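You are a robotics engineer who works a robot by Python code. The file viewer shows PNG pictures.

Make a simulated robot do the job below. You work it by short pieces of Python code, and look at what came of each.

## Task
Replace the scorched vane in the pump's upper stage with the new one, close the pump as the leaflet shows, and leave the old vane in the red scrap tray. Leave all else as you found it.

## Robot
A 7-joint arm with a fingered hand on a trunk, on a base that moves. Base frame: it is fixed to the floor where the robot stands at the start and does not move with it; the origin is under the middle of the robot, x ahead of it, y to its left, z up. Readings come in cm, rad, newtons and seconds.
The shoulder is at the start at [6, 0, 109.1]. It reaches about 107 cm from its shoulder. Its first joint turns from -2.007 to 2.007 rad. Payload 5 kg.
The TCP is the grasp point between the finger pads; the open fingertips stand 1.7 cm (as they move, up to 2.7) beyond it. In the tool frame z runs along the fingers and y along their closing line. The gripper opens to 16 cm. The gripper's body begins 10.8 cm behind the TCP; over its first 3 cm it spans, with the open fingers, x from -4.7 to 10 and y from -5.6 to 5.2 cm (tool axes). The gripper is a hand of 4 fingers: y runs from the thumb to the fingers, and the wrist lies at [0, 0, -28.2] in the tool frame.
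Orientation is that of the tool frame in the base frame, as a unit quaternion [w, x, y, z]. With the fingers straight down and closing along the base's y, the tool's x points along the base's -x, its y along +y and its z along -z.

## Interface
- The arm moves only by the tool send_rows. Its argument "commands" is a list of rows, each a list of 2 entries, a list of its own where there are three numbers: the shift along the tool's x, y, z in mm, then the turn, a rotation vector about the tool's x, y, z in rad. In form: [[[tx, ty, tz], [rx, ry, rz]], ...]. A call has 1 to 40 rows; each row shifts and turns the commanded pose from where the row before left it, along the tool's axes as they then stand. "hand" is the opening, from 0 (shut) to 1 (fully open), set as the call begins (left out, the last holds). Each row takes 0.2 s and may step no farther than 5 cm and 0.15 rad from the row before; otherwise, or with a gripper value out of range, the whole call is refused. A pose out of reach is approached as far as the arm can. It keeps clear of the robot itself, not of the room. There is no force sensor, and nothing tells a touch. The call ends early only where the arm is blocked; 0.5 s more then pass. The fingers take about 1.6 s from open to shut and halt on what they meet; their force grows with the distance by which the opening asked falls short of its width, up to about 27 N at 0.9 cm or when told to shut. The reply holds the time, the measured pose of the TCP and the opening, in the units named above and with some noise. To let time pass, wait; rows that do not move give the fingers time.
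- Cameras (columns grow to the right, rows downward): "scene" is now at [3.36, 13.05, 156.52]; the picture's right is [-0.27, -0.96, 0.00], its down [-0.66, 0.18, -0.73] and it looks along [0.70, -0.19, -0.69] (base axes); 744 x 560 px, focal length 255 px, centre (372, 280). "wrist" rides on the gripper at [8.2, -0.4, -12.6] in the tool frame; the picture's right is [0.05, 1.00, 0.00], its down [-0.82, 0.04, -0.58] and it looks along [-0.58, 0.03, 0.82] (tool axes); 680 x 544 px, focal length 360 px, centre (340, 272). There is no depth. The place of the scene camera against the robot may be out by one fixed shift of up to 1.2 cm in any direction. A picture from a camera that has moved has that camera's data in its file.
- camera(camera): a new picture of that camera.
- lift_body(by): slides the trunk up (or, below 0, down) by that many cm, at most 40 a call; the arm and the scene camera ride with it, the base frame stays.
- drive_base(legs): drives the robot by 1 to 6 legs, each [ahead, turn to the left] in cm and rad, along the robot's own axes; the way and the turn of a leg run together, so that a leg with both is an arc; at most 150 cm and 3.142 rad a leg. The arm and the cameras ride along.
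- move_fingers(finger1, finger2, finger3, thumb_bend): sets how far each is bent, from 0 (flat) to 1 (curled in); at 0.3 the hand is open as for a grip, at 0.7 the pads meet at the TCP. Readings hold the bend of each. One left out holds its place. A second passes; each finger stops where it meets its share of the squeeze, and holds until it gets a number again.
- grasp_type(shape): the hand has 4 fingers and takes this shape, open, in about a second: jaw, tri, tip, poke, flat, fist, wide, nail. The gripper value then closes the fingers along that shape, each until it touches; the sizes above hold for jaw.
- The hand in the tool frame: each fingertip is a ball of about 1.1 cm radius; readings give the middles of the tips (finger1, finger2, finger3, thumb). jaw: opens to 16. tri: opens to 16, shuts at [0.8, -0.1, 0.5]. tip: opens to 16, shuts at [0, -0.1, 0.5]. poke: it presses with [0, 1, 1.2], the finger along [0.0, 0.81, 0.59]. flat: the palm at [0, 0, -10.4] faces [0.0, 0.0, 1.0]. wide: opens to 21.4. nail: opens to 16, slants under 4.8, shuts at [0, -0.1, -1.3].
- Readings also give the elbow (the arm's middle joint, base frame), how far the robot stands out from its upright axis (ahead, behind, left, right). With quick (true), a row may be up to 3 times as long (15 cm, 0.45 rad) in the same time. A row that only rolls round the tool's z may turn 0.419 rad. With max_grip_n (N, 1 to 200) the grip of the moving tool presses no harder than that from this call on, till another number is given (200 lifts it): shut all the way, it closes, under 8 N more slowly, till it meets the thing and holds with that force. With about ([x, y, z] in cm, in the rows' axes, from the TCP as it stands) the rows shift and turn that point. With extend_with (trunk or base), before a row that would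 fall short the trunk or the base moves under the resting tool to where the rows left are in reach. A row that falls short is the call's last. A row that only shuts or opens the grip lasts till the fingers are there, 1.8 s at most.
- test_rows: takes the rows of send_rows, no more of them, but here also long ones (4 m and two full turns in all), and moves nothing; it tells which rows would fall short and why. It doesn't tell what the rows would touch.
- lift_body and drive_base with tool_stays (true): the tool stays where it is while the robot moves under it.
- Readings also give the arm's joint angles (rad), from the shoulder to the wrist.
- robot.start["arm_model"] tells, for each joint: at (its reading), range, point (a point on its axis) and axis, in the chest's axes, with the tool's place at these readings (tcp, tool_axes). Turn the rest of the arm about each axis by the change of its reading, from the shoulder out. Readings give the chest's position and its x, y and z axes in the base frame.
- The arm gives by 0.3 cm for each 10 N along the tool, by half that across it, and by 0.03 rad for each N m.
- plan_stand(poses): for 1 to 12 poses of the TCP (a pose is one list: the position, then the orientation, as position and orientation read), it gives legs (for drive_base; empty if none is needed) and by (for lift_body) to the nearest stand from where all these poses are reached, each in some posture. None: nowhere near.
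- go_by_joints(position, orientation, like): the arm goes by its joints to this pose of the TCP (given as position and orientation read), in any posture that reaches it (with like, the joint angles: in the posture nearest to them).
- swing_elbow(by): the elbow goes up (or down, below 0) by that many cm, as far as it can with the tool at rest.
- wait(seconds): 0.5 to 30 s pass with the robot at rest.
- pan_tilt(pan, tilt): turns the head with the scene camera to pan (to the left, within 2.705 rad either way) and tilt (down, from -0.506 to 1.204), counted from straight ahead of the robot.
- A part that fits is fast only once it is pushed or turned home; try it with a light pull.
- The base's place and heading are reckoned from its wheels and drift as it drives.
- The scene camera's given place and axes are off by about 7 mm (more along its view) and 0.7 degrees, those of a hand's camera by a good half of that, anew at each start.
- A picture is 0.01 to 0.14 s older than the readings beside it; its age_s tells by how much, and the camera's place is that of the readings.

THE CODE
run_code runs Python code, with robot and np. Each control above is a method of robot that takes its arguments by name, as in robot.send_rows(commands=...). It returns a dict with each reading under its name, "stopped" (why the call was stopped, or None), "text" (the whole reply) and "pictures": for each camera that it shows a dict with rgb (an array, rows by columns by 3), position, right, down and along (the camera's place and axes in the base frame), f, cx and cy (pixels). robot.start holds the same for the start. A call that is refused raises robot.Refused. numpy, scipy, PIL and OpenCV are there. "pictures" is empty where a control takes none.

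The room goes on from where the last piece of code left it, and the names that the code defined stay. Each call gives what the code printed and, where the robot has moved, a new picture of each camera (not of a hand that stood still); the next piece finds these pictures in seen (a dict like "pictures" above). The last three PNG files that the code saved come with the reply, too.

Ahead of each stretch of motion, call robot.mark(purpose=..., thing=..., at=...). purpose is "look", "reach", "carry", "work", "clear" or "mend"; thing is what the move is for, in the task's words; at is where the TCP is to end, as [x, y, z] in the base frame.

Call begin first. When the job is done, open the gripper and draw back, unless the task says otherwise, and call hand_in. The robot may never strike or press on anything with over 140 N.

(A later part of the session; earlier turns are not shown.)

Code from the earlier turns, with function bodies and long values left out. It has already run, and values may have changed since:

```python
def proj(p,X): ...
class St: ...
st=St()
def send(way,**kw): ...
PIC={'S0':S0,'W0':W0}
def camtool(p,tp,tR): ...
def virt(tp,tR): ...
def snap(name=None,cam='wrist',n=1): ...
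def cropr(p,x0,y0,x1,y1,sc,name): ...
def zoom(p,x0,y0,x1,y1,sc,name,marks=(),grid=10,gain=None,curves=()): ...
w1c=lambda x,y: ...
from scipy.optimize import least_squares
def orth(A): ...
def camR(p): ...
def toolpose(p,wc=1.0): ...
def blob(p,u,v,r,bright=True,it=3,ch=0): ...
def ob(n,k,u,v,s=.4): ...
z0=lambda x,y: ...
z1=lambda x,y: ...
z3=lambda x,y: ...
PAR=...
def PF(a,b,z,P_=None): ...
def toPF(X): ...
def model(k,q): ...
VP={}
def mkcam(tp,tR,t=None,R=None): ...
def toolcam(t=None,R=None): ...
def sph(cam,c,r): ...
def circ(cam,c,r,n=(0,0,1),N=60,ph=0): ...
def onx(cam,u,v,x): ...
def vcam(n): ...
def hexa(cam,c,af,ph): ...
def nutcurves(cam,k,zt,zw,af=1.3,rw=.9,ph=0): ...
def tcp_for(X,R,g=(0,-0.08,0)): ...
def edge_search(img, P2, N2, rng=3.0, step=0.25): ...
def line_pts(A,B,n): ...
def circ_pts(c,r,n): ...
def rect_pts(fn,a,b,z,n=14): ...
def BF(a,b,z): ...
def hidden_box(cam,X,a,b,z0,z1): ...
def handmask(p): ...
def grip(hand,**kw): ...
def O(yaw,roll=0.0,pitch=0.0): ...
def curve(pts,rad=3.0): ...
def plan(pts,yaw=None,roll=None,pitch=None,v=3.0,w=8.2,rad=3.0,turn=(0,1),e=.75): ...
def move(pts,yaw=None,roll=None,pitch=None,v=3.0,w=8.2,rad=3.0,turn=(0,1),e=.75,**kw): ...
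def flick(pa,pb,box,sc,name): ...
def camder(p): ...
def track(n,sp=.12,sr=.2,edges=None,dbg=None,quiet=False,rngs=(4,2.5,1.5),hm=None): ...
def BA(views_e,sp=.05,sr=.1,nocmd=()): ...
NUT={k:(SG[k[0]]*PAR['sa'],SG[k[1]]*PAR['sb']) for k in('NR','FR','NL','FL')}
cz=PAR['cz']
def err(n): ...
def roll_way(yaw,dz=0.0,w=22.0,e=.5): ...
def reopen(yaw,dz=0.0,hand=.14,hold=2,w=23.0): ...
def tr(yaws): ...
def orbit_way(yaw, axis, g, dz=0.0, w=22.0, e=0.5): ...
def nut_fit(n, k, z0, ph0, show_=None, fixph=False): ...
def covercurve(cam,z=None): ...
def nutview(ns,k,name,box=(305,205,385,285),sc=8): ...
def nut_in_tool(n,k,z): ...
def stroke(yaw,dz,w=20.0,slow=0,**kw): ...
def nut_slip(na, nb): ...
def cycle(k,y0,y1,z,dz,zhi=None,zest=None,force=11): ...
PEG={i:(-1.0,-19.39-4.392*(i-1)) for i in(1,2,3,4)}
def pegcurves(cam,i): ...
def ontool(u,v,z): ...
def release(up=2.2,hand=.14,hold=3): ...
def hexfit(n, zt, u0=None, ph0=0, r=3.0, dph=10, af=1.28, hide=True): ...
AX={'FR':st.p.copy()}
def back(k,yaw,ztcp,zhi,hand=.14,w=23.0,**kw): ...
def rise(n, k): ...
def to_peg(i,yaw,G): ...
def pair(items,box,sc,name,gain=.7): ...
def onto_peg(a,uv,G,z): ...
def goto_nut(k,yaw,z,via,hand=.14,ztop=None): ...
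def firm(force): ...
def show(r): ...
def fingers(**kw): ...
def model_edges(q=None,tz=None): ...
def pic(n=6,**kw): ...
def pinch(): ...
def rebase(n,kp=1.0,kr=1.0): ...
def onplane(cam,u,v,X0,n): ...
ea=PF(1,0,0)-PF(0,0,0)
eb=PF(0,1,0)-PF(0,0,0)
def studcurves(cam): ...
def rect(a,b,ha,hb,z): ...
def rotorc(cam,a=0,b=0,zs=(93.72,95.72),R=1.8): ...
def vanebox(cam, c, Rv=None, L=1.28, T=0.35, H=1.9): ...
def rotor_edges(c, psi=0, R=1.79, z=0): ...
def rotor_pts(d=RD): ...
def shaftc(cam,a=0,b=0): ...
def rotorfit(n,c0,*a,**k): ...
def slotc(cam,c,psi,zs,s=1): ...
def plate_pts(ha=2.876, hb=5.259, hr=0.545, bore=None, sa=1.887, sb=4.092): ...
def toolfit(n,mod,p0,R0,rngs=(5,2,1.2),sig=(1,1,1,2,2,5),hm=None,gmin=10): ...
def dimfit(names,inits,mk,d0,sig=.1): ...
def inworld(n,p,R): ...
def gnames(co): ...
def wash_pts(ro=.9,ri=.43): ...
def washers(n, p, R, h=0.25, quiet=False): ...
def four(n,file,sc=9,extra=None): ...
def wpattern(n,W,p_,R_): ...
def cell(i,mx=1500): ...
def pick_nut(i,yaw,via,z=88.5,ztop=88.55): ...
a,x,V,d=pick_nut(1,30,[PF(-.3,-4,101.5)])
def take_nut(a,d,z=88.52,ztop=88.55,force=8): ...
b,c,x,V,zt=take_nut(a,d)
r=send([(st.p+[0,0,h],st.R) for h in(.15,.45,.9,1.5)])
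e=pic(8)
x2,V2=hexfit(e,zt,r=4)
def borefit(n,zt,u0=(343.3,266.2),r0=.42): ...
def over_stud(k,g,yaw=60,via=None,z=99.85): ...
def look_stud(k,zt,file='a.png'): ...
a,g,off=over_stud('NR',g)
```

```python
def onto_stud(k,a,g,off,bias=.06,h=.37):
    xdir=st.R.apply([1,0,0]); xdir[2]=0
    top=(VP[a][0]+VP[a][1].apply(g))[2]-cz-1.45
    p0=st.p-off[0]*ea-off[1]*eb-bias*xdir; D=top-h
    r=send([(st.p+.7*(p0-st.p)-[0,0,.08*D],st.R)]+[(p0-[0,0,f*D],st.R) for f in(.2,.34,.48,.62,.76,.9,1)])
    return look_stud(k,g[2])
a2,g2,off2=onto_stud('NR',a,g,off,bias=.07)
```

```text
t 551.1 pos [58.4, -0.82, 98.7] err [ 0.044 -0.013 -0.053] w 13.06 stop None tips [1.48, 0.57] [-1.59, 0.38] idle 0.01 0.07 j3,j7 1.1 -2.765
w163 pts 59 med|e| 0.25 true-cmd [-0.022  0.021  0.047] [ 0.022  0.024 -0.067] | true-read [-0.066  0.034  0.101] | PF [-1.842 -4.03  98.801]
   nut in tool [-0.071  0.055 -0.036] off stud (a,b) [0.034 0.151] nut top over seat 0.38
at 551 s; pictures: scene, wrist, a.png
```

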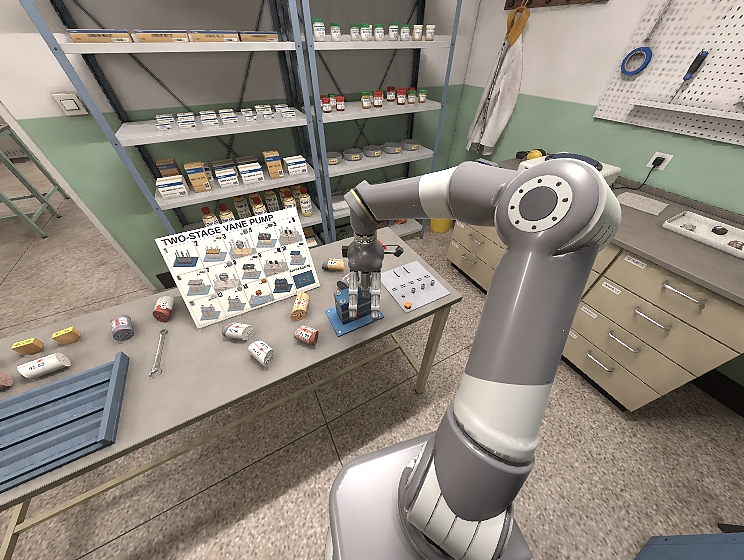

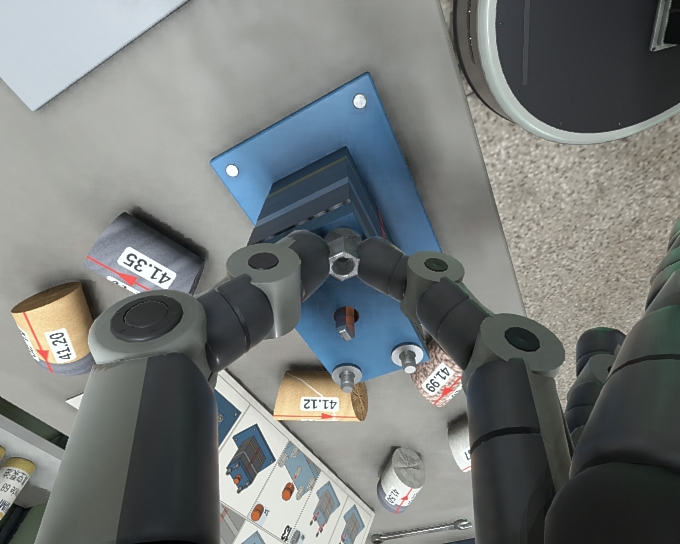

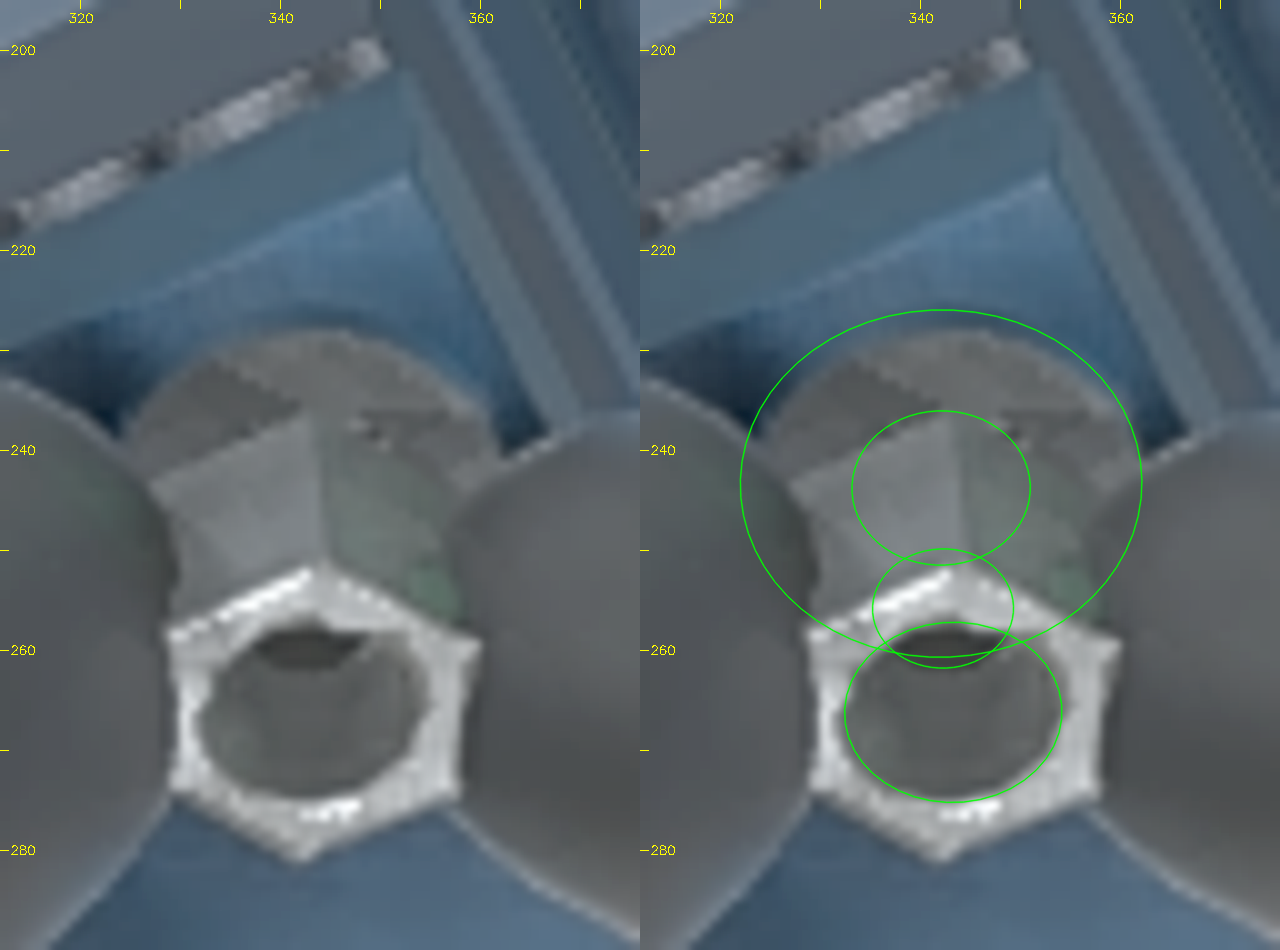

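```python
def stroke2(k,yaw,dz,g=(0,.04),pre=0.0,w=20.0,slow=0,**kw):
    y0=st.yaw; sg=np.sign(yaw-y0); ys=[]; y=y0
    while abs(yaw-y)>1e-6:
        d=min(w,6+.6*abs(y-y0),5+.55*abs(yaw-y),abs(yaw-y))
        if abs(y-y0)<slow: d=min(d,8.4)
        y+=sg*d; ys.append(y)
    orb=lambda y:np.r_[AX[k][:2],st.p[2]]-O(y).apply([g[0],g[1],0])
    d0=st.p-orb(y0); way=[]
    for i,y in enumerate(ys):
        f=min(1,(i+1)/(1 if np.hypot(*d0[:2])<.02 else 3 if slow else 5))
        way.append((orb(y)+(1-f)*d0+[0,0,dz*(y-y0)/(yaw-y0)-pre*min(1,(i+1)/2)],O(y)))
    r=send(way,**kw); st.yaw=yaw; return r
AX['NR']=PF(*NUT['NR'],0)-np.r_[(VP[a2][0]-PIC[a2]['cp'])[:2],0]+.03*eb
robot.mark(purpose='work',thing='nut',at=PF(*NUT['NR'],98.6).tolist())
r=stroke2('NR',-240,-.08,g=(-.04,.05),pre=.08,slow=24)
a3,g3,off3=look_stud('NR',g2[2]); hexfit(a3,g2[2],r=3,dph=30)
```

```text
t 555.2 pos [58.04, -0.44, 98.61] err [-0.341  0.404  0.017] w 13.39 stop None tips [1.41, 0.61] [-1.63, 0.33] idle 0.0 0.07 j3,j7 0.18 2.119
w164 pts 64 med|e| 0.23 true-cmd [-0.343  0.295  0.12 ] [ 0.384  0.237 -0.287] | true-read [-0.001 -0.11   0.103] | PF [-2.08  -3.737 98.713]
   nut in tool [ 0.031  0.131 -0.036] off stud (a,b) [-0.292  0.264] nut top over seat 0.29
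   hex w164 tool xy [0.072 0.177] angle 30.3 score 5.5
at 555 s; pictures: scene, wrist, a.png
```

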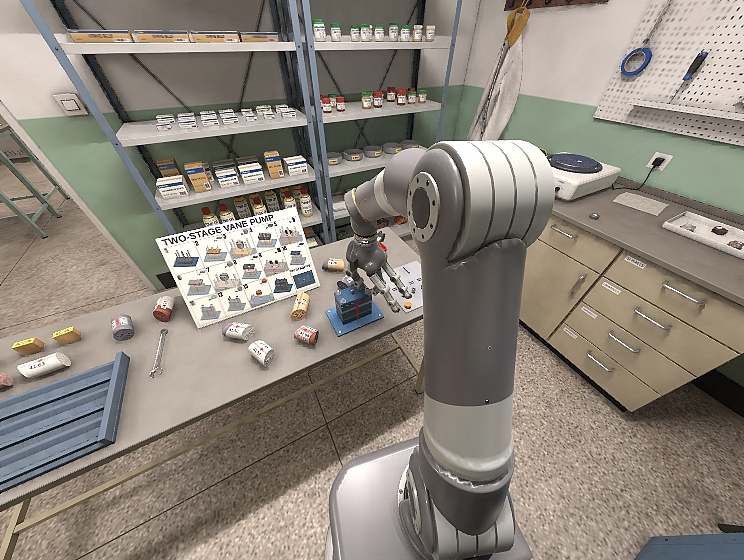

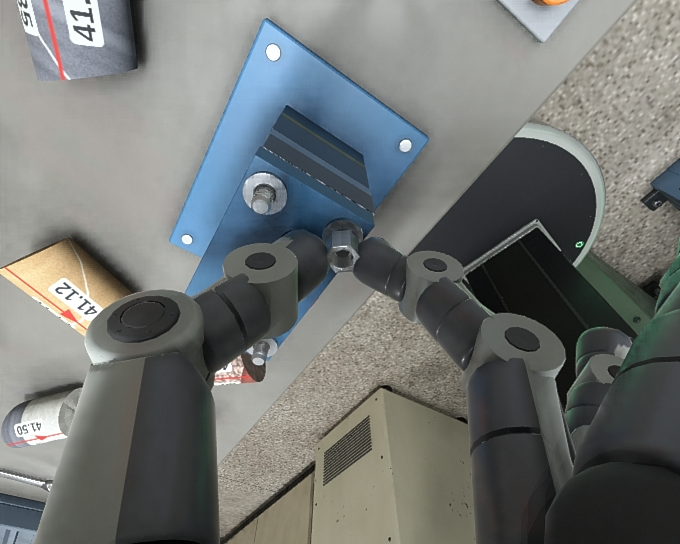

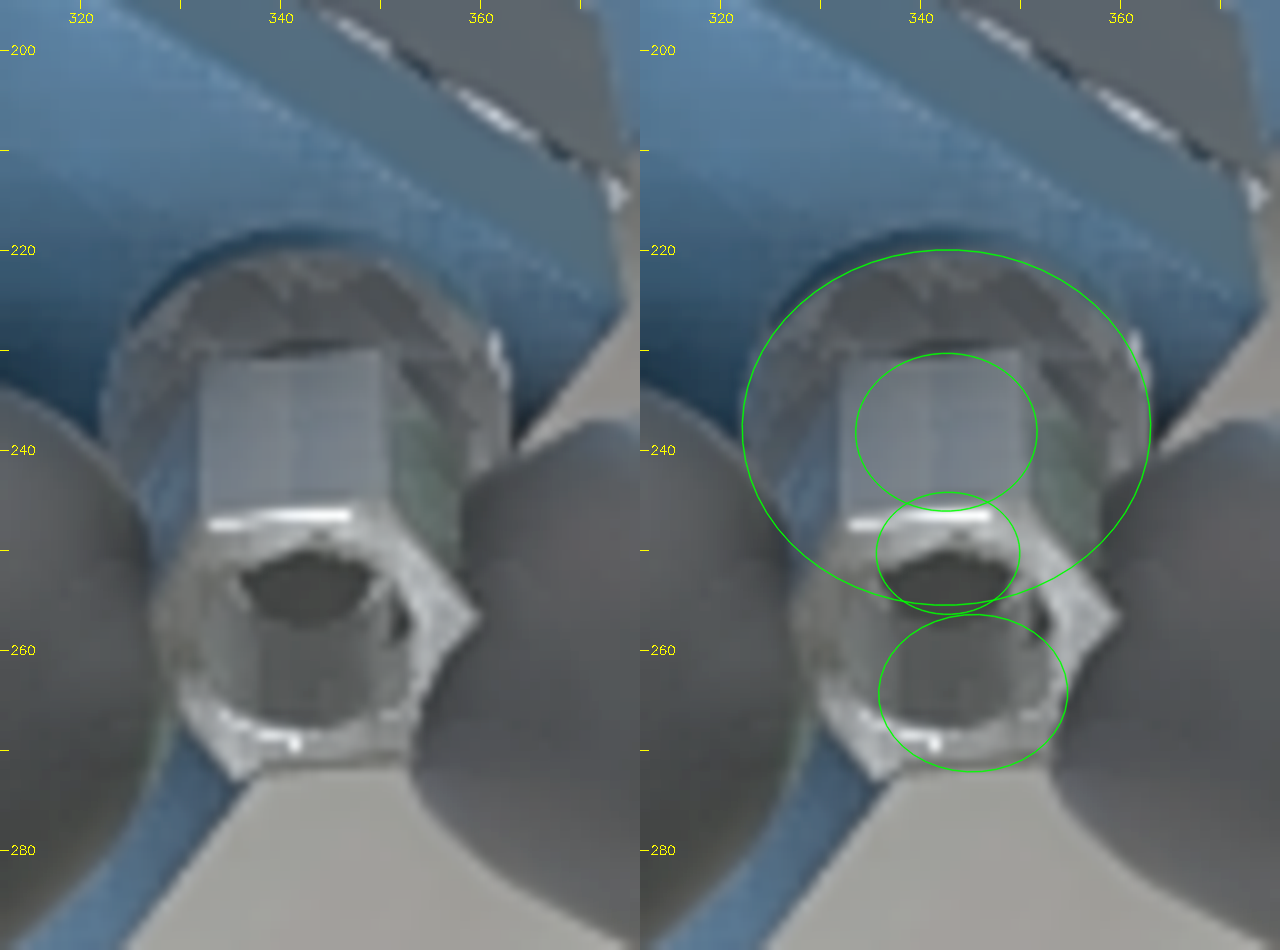

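```python
r=send([(st.p+[0,0,.002*(i%2)],st.R) for i in(1,0,1,0)],hand=.135,max_grip_n=10)
a4=pic(12)
def nuttop(n,k,file=None,h0=.3):
    # height of the nut's top over its seat and its angle, from the hexagon on the stud's axis
    cam=vcam(n); best=None
    for h in np.arange(-.05,.7,.15):
        zt=VP[n][0][2]-(cz+1.45+h)
        import io,contextlib
        with contextlib.redirect_stdout(io.StringIO()) as f: x,V=hexfit(n,zt,u0=proj(cam,PF(*NUT[k],cz+1.45+h)),r=1.5,dph=30)
        sc=float(f.getvalue().split('score')[1])
        if best is None or sc>best[0]: best=(sc,x,V,zt,h)
    sc,x,V,zt,h=best; u=V[:6].mean(0); u=proj(toolcam(),np.r_[x[:2],zt])
    hs=np.linspace(-.3,1,261); U=proj(cam,np.array([PF(*NUT[k],cz+1.45+q) for q in hs])); i=np.argmin(np.abs(U[:,1]-u[1]))
    print('   nut',k,'over seat %.2f'%hs[i],'side px %.1f'%(u[0]-U[i,0]),'angle in hand %.1f'%x[2],'score',sc,'centre px',u)
    if file: pair([(PIC[n],[]),(PIC[n],[V,circ(cam,PF(*NUT[k],cz+.25),.9),circ(cam,PF(*NUT[k],PAR['sz']),.3)])],(312,205,376,290),10,file)
    return hs[i],x[2]
nuttop(a4,'NR','a.png'); nuttop(a3,'NR'); nuttop('w163','NR')
for n in('w12','w16','w21','w25','w29','w32'): nuttop(n,'NR')
```

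```text
t 556.7 pos [58.35, -0.89, 98.63] err [-0.031 -0.046  0.037] w 2.05 stop None tips [2.04, 0.54] [-2.26, 0.4] idle 0.0 0.07 j3,j7 0.18 2.112
w165 pts 58 med|e| 0.24 true-cmd [ 0.04  -0.085  0.082] [ 0.227 -0.183  0.2  ] | true-read [ 0.071 -0.04   0.045] | PF [-1.787 -4.189 98.675]
   nut NR over seat 0.48 side px 0.3 angle in hand 6.7 score 7.9 centre px [343.129 270.679]
   nut NR over seat 0.49 side px 0.4 angle in hand 23.6 score 9.0 centre px [343.287 259.36 ]
   nut NR over seat 0.60 side px 0.5 angle in hand -1.7 score 10.1 centre px [342.946 266.372]
   nut NR over seat 0.04 side px 0.0 angle in hand -1.0 score 8.4 centre px [344.435 263.247]
   nut NR over seat 0.05 side px 0.6 angle in hand 0.7 score 8.2 centre px [344.659 261.59 ]
   nut NR over seat 0.05 side px -0.5 angle in hand 3.5 score 7.2 centre px [341.627 261.601]
   nut NR over seat 0.18 side px 1.1 angle in hand 2.6 score 9.7 centre px [341.761 265.317]
   nut NR over seat 0.30 side px 0.7 angle in hand 5.7 score 7.4 centre px [342.053 266.568]
   nut NR over seat 0.43 side px 2.4 angle in hand 2.2 score 7.8 centre px [342.831 268.414]
at 557 s; pictures: scene, wrist, a.png
```

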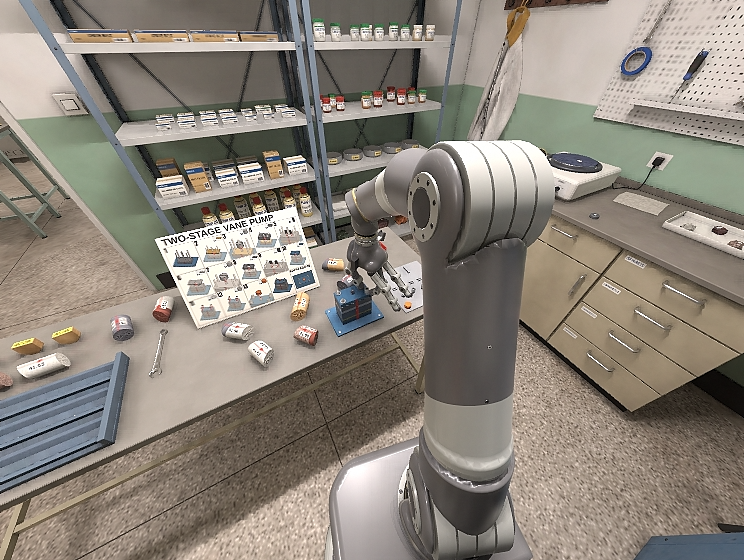

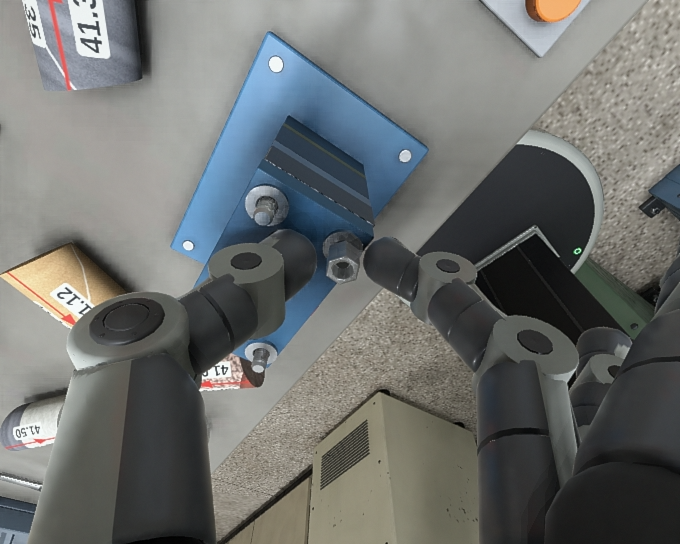

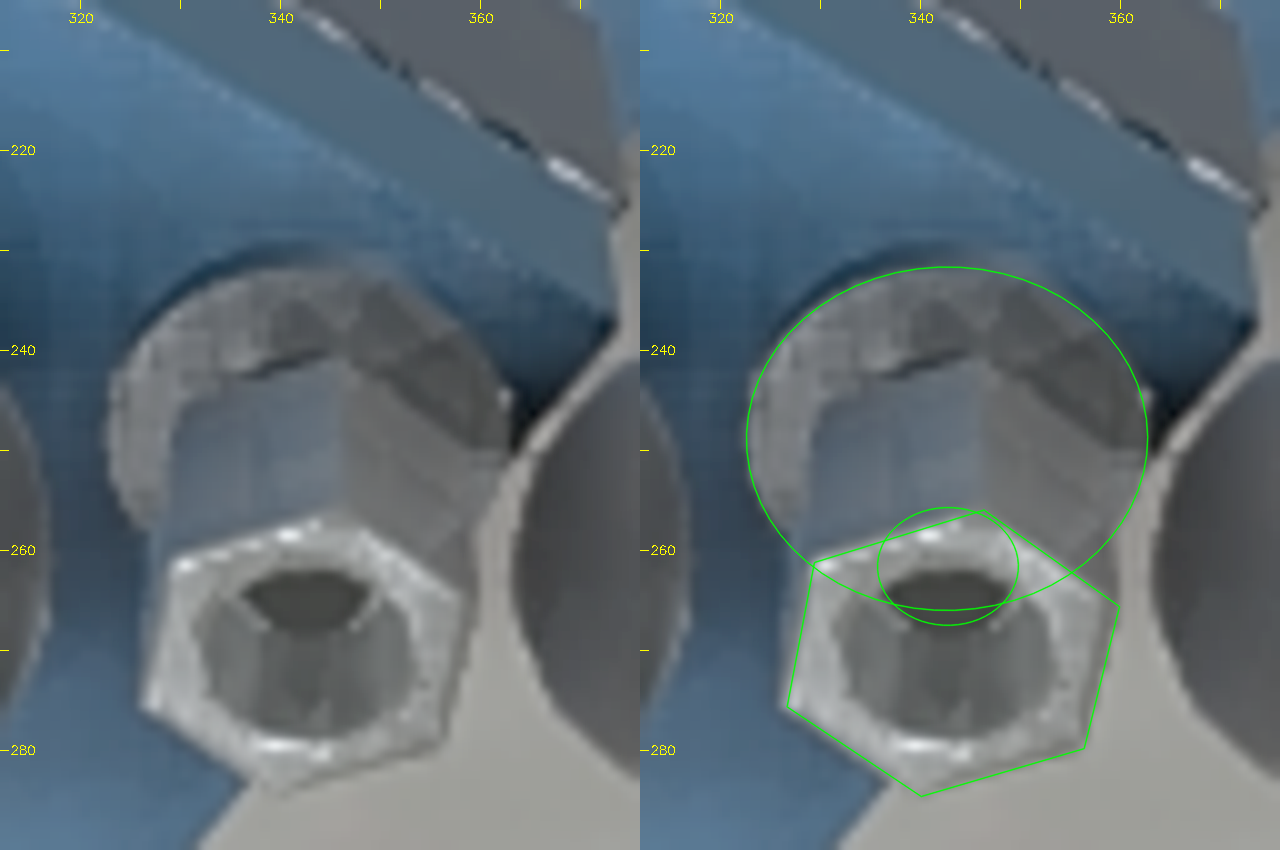

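```python
AX['NR']=AX['NR']-.02*ea+.03*eb
r=back('NR',57,98.66,100.1,max_grip_n=10)
a=pic(8); nuttop(a,'NR')
pinch(); b=pic(6); nuttop(b,'NR')
r=stroke2('NR',-240,-.07,w=17)
c=pic(10); nuttop(c,'NR','a.png')
```

```text
t 561.3 pos [58.34, -0.8, 98.74] err [0.048 0.023 0.08 ] w 2.21 stop None tips [2.27, 0.56] [-2.35, 0.4] idle 0.01 0.01 j3,j7 1.065 -2.73
w166 pts 61 med|e| 0.25 true-cmd [ 0.014 -0.056  0.067] [-0.02   0.098  0.03 ] | true-read [-0.035 -0.079 -0.013] | PF [-1.889 -4.115 98.727]
   nut NR over seat 0.42 side px 0.2 angle in hand 2.8 score 9.6 centre px [342.573 266.894]
  fingers t 562.2 bend [0.0, 0.68, 0.0, 0.67] tips [1.56, 0.48] [-2.04, 0.5]
w167 pts 61 med|e| 0.22 true-cmd [ 0.045 -0.071  0.158] [-0.069 -0.142 -0.007] | true-read [-0.154 -0.074  0.038] | PF [-1.862 -4.136 98.818]
   nut NR over seat 0.43 side px -0.7 angle in hand 2.7 score 9.0 centre px [342.463 265.901]
t 566.5 pos [58.25, -0.58, 98.95] err [-0.071  0.216  0.36 ] w 13.37 stop None tips [1.56, 0.48] [-1.81, 0.72] idle 0.0 0.0 j3,j7 0.168 2.121
w168 pts 58 med|e| 0.18 true-cmd [-0.028  0.087  0.395] [ 0.202 -0.217 -0.354] | true-read [ 0.043 -0.129  0.035] | PF [-1.865 -3.946 98.985]
   nut NR over seat 0.34 side px -0.9 angle in hand 8.3 score 7.6 centre px [343.483 259.686]
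at 566 s; pictures: scene, wrist, a.png
```

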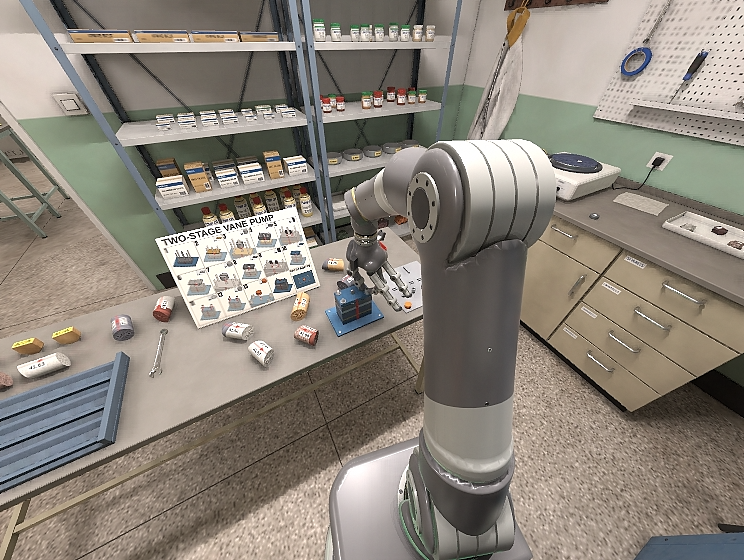

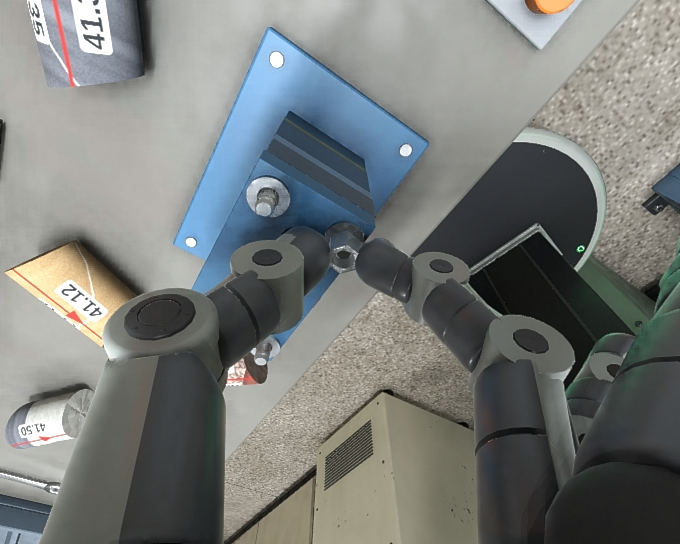

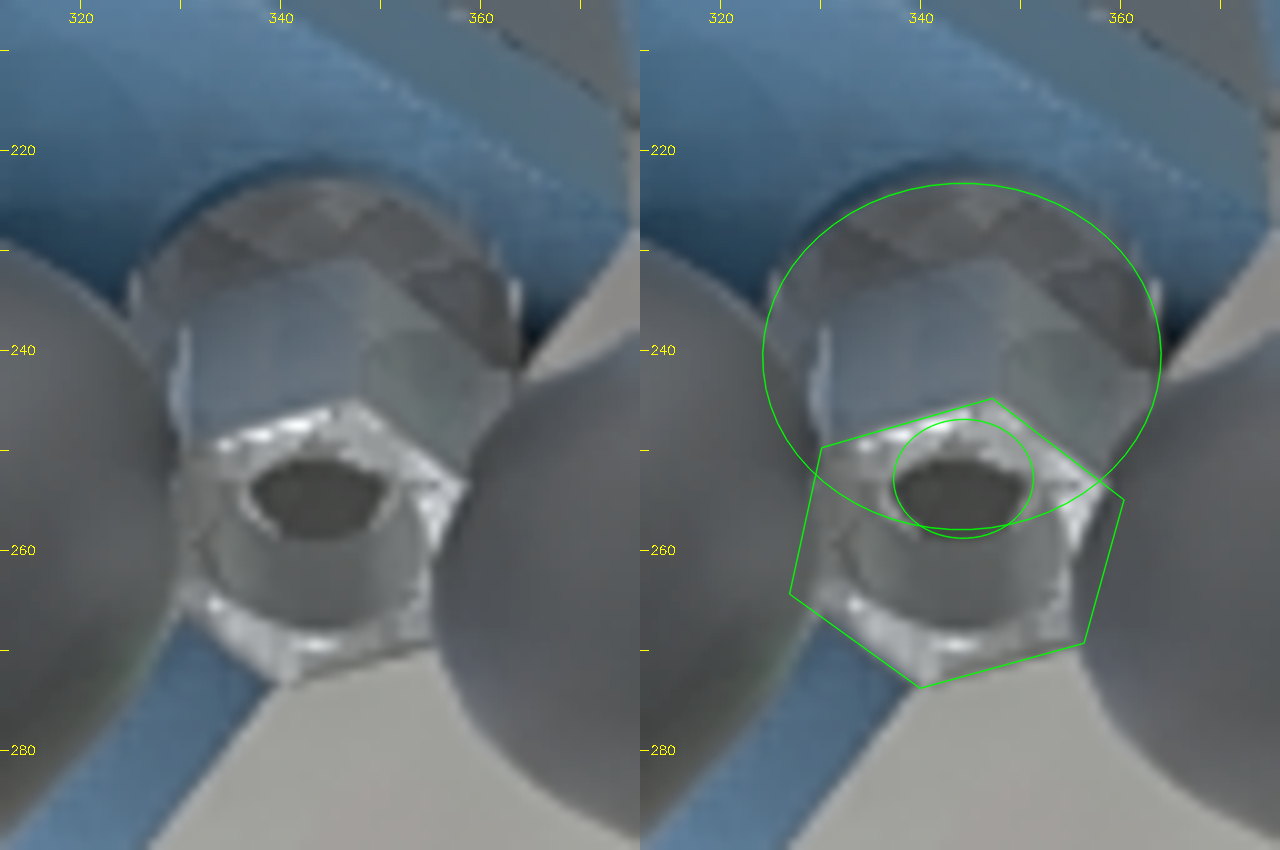

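```python
r=back('NR',53,98.84,100.2,max_grip_n=10)
a=pic(8); nuttop(a,'NR')
pinch()
r=stroke2('NR',-240,-.07,w=17)
c=pic(10); nuttop(c,'NR','a.png')
```

```text
t 571.1 pos [58.27, -0.83, 98.99] err [-0.022 -0.007  0.15 ] w 2.28 stop None tips [2.24, 0.61] [-2.37, 0.39] idle 0.01 0.03 j3,j7 1.037 -2.681
w169 pts 60 med|e| 0.24 true-cmd [ 0.015 -0.042  0.031] [0.181 0.018 0.175] | true-read [ 0.036 -0.035 -0.119] | PF [-1.885 -4.101 98.871]
   nut NR over seat 0.35 side px 0.1 angle in hand 2.0 score 9.8 centre px [342.294 263.617]
  fingers t 572.4 bend [0.0, 0.67, 0.06, 0.69] tips [1.76, 0.54] [-1.53, 0.33]
t 576.6 pos [58.41, -0.69, 98.79] err [0.089 0.106 0.02 ] w 13.07 stop None tips [1.76, 0.49] [-1.43, 0.39] idle 0.0 0.07 j3,j7 0.136 2.112
w170 pts 63 med|e| 0.23 true-cmd [0.142 0.077 0.051] [-0.061 -0.076 -0.068] | true-read [ 0.054 -0.029  0.031] | PF [-1.701 -3.992 98.821]
   nut NR over seat 0.26 side px 0.9 angle in hand -1.9 score 7.6 centre px [347.952 263.293]
at 577 s; pictures: scene, wrist, a.png
```

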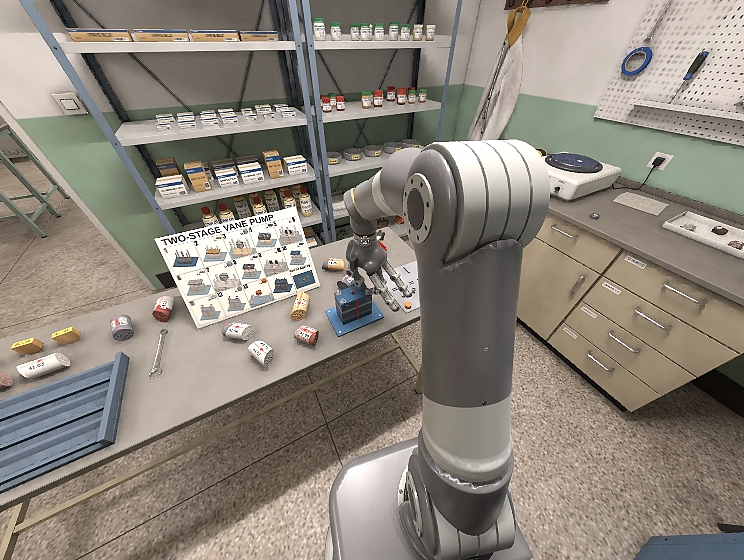

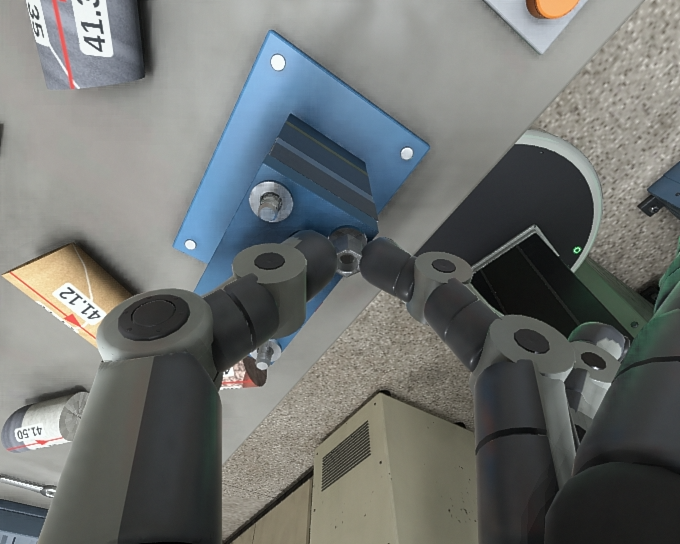

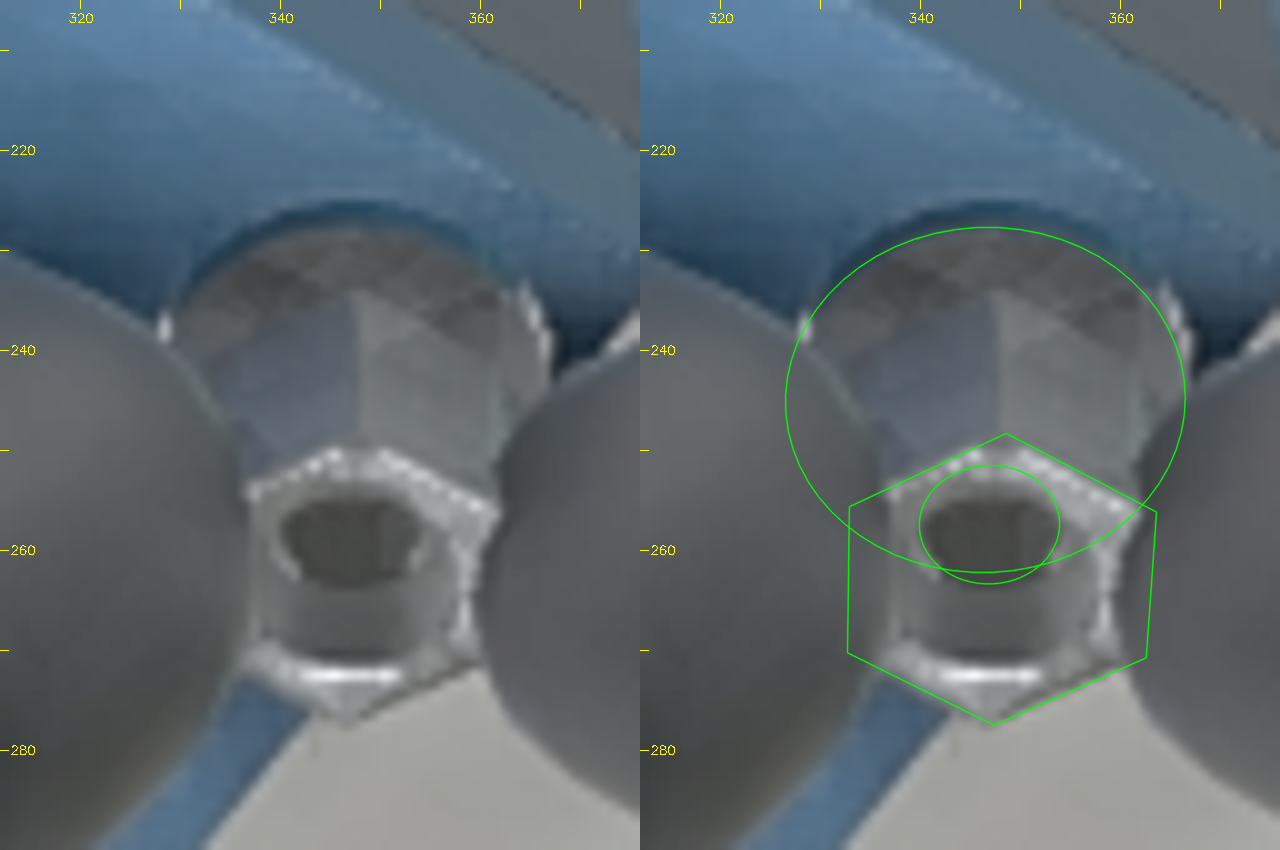

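```python
r=back('NR',60,98.76,100.15,max_grip_n=10)
a=pic(8); nuttop(a,'NR')
pinch()
r=stroke2('NR',-240,-.07,w=17)
c=pic(10); nuttop(c,'NR','b.png')
r=back('NR',60,98.68,100.1,max_grip_n=10)
a=pic(12); nuttop(a,'NR','a.png')
```

```text
t 581.1 pos [58.31, -0.89, 98.79] err [ 0.018 -0.067  0.03 ] w 2.29 stop None tips [2.16, 0.59] [-2.39, 0.4] idle 0.01 0.02 j3,j7 1.03 -2.805
w171 pts 59 med|e| 0.30 true-cmd [ 0.032 -0.139  0.1  ] [ 0.06  -0.072  0.042] | true-read [ 0.013 -0.071  0.07 ] | PF [-1.889 -4.199 98.86 ]
   nut NR over seat 0.27 side px 0.3 angle in hand -0.6 score 9.6 centre px [343.407 264.481]
  fingers t 582.4 bend [0.0, 0.67, 0.0, 0.7] tips [1.72, 0.57] [-1.53, 0.5]
t 586.7 pos [58.46, -0.75, 98.81] err [0.139 0.046 0.12 ] w 13.02 stop None tips [1.72, 0.57] [-1.41, 0.33] idle 0.0 0.0 j3,j7 0.091 2.087
w172 pts 64 med|e| 0.22 true-cmd [0.175 0.06  0.161] [ 0.228  0.07  -0.068] | true-read [0.037 0.014 0.041] | PF [-1.672 -4.015 98.851]
   nut NR over seat 0.21 side px -0.6 angle in hand -0.9 score 6.8 centre px [346.739 263.006]
t 591.3 pos [58.21, -0.84, 98.97] err [-0.082 -0.017  0.29 ] w 2.45 stop None tips [2.21, 0.59] [-2.42, 0.43] idle 0.01 0.01 j3,j7 0.99 -2.822
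w173 pts 59 med|e| 0.26 true-cmd [-0.065 -0.084  0.238] [ 0.112 -0.092 -0.044] | true-read [ 0.017 -0.067 -0.052] | PF [-1.972 -4.126 98.918]
   nut NR over seat 0.15 side px 0.4 angle in hand -2.7 score 9.7 centre px [341.013 261.605]
at 591 s; pictures: scene, wrist, b.png, a.png
```

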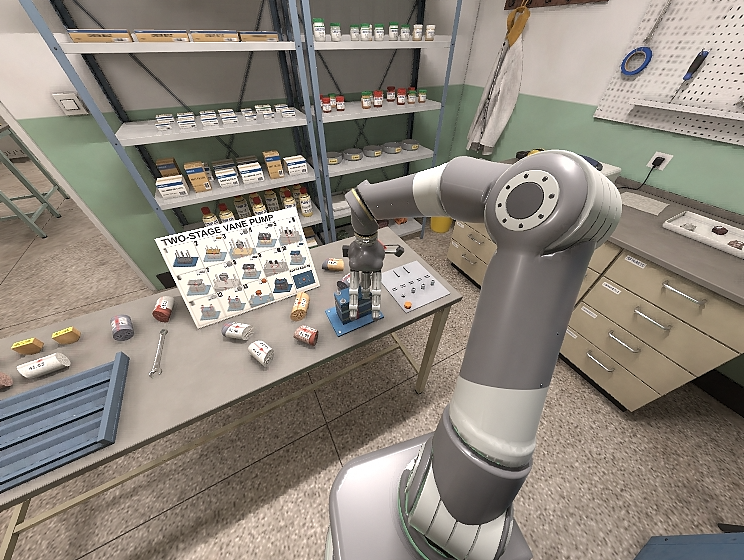

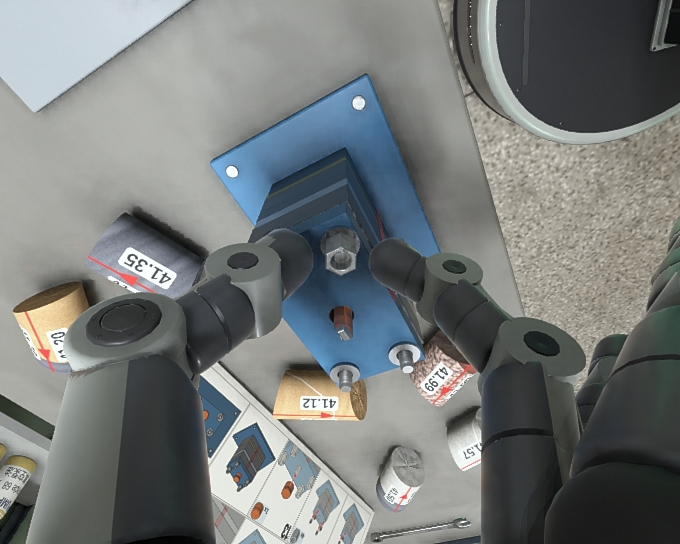

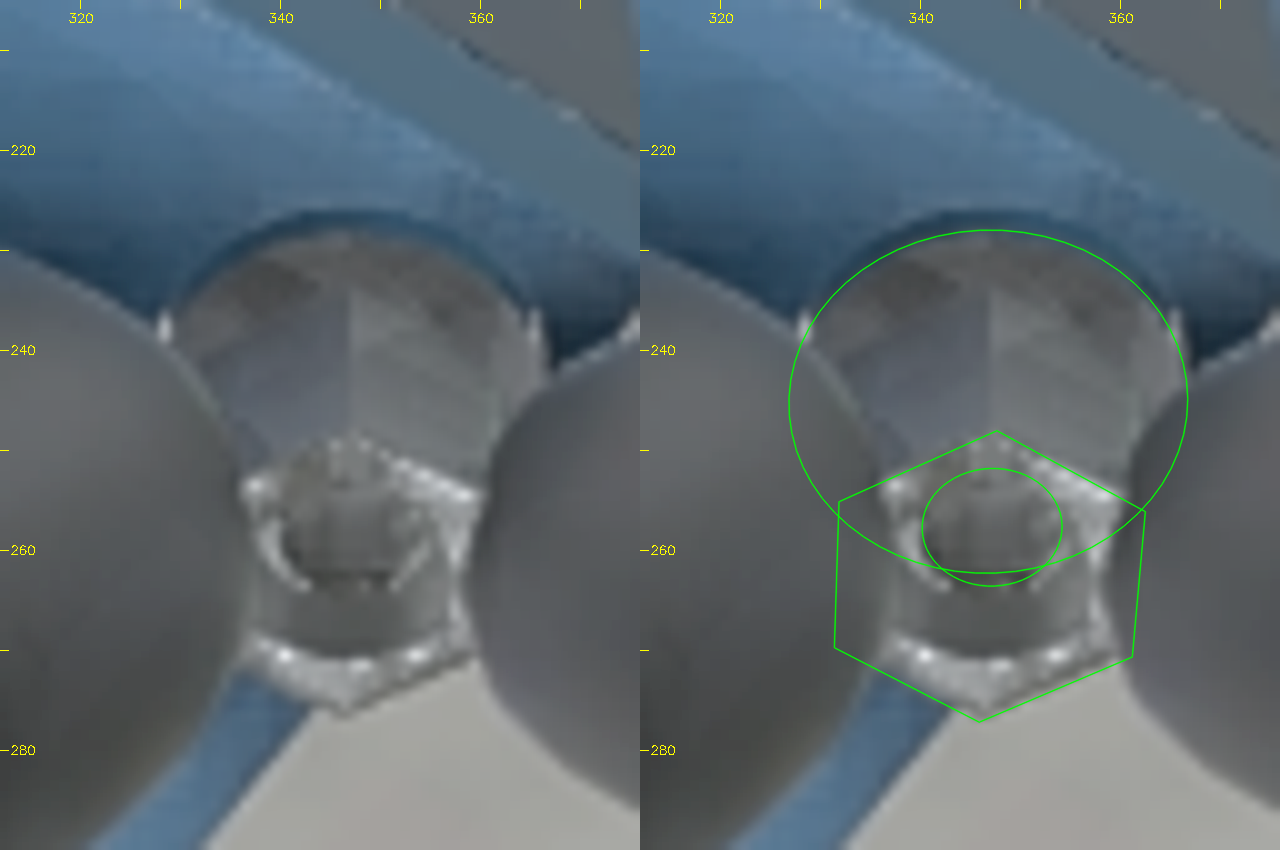

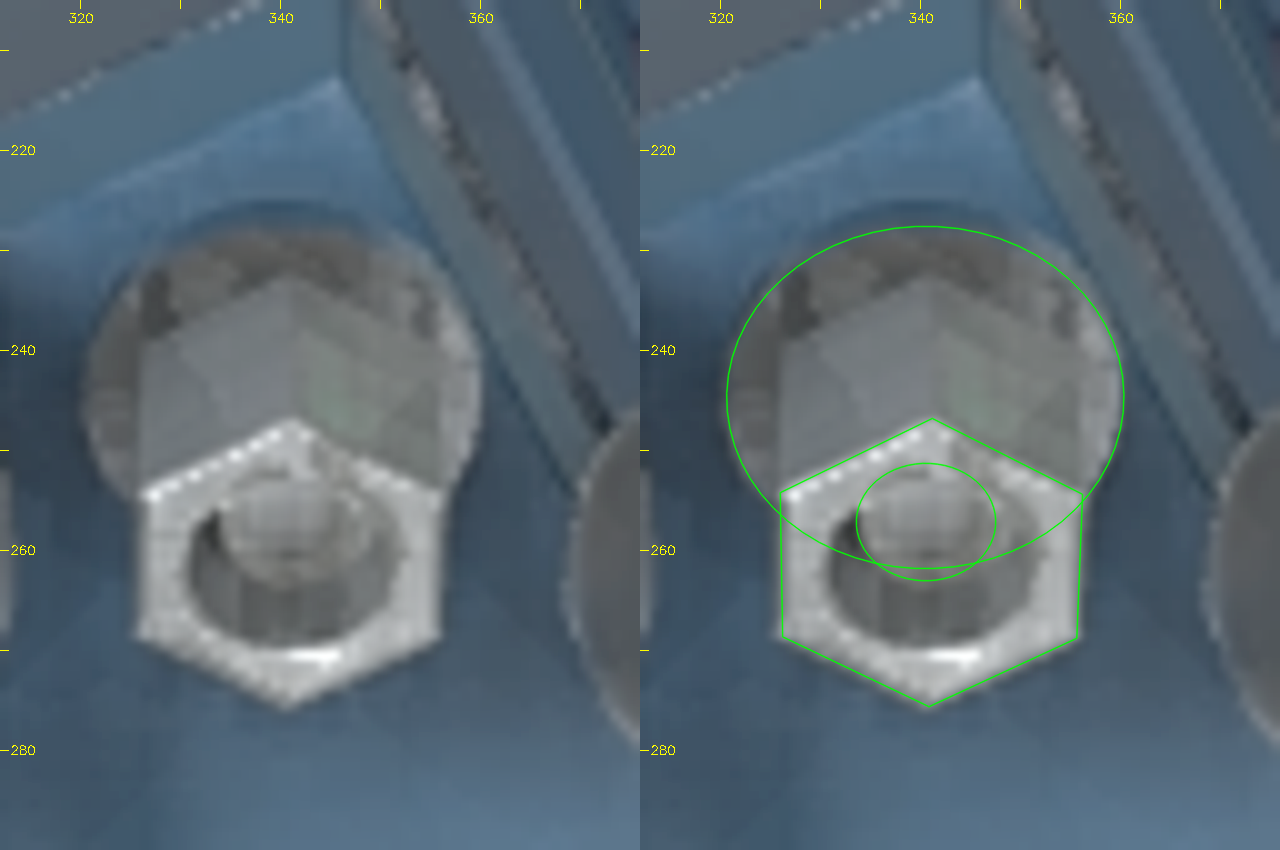

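```python
rebase(a,1,.5)
AX['NR']=PF(*NUT['NR'],0)-[.06,.03,0]
r=send([(np.r_[AX['NR'][:2]+[.02,.02],98.72],O(60))])
pinch()
r=stroke2('NR',-120,-.05,w=17)
c=pic(10); nuttop(c,'NR','a.png')
```

```text
t 591.8 pos [58.26, -0.83, 98.78] err [-0.002  0.036  0.06 ] w 2.45 stop None tips [2.21, 0.59] [-2.42, 0.43] idle 0.01 0.01 j3,j7 0.988 -2.815
  fingers t 593.1 bend [0.0, 0.67, 0.0, 0.7] tips [1.65, 0.56] [-1.51, 0.55]
t 596.0 pos [57.95, -0.79, 98.62] err [-0.254  0.084 -0.05 ] w 12.99 stop None tips [1.79, 0.61] [-1.35, 0.38] idle 0.0 0.0 j3,j7 0.433 0.105
w174 pts 64 med|e| 0.09 true-cmd [-0.081  0.074  0.004] [0.127 0.48  0.083] | true-read [ 0.173 -0.01   0.054] | PF [-2.05  -3.999 98.674]
   nut NR over seat 0.12 side px 0.8 angle in hand -2.4 score 8.4 centre px [347.373 263.264]
at 596 s; pictures: scene, wrist, a.png
```

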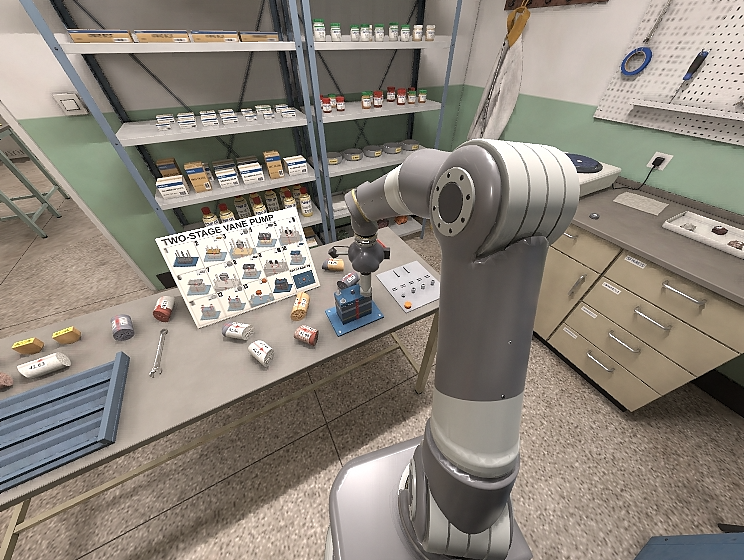

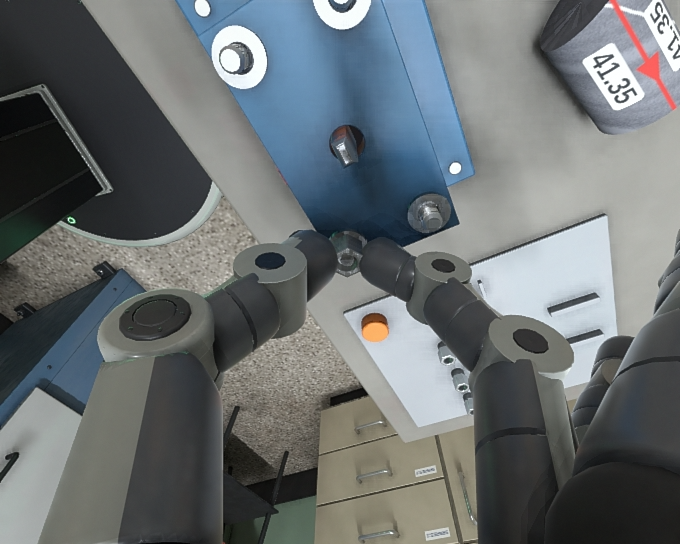

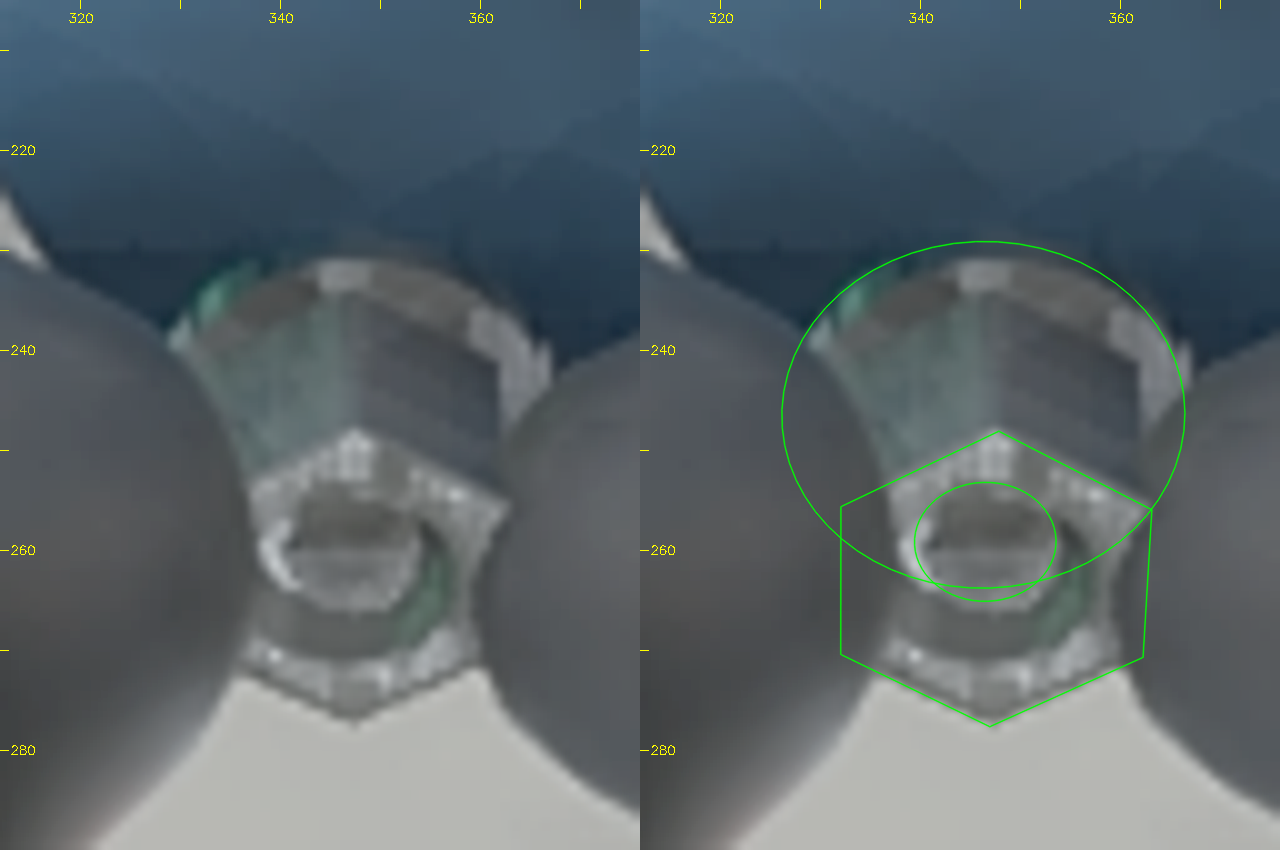

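```python
def hand_angle(n,k,h=.05):
    import io,contextlib
    with contextlib.redirect_stdout(io.StringIO()) as f: x,V=hexfit(n,VP[n][0][2]-(cz+1.45+h),u0=proj(vcam(n),PF(*NUT[k],cz+1.45+h)),r=2.25,dph=30)
    return x[2],V
def snug(k,y1,force=20,step=40,first=True):
    if first: r=grip(0,max_grip_n=force)
    shots=[]; a=pic(8,quiet=True); an,V=hand_angle(a,k); shots.append((PIC[a],[V])); print('  start angle %.1f'%an,'tcp z %.2f'%VP[a][0][2]); an0=an
    while st.yaw>y1+1:
        y=max(y1,st.yaw-step); r=stroke2(k,y,0,w=8.4)
        a=pic(8); an,V=hand_angle(a,k); shots.append((PIC[a],[V])); print('  yaw',y,'nut angle in hand %.1f'%an)
        if abs((an-an0+30)%60-30)>10: break
    pair([(p_,[]) for p_,c_ in shots[-4:]],(320,220,370,290),7,'a.png'); return a,an
a,an=snug('NR',-240)
```

```text
t 596.9 pos [58.13, -0.79, 98.55] err [-0.074  0.084 -0.12 ] w 0.98 stop None tips [1.48, 0.49] [-1.52, 0.38] idle 0.13 0.13 j3,j7 0.433 0.105
  start angle -1.9 tcp z 98.65
t 598.3 pos [57.33, -1.19, 98.57] err [-0.891 -0.338 -0.1  ] w 0.7 stop None tips [1.02, 0.44] [-1.44, 0.43] idle 0.25 0.26 j3,j7 0.298 0.737
w176 pts 32 med|e| 0.24 true-cmd [-0.711 -0.457 -0.055] [0.119 1.323 0.401] | true-read [ 0.18  -0.12   0.045] | PF [-2.758 -4.368 98.615]
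  yaw -160 nut angle in hand -17.9
at 598 s; pictures: scene, wrist, a.png
```

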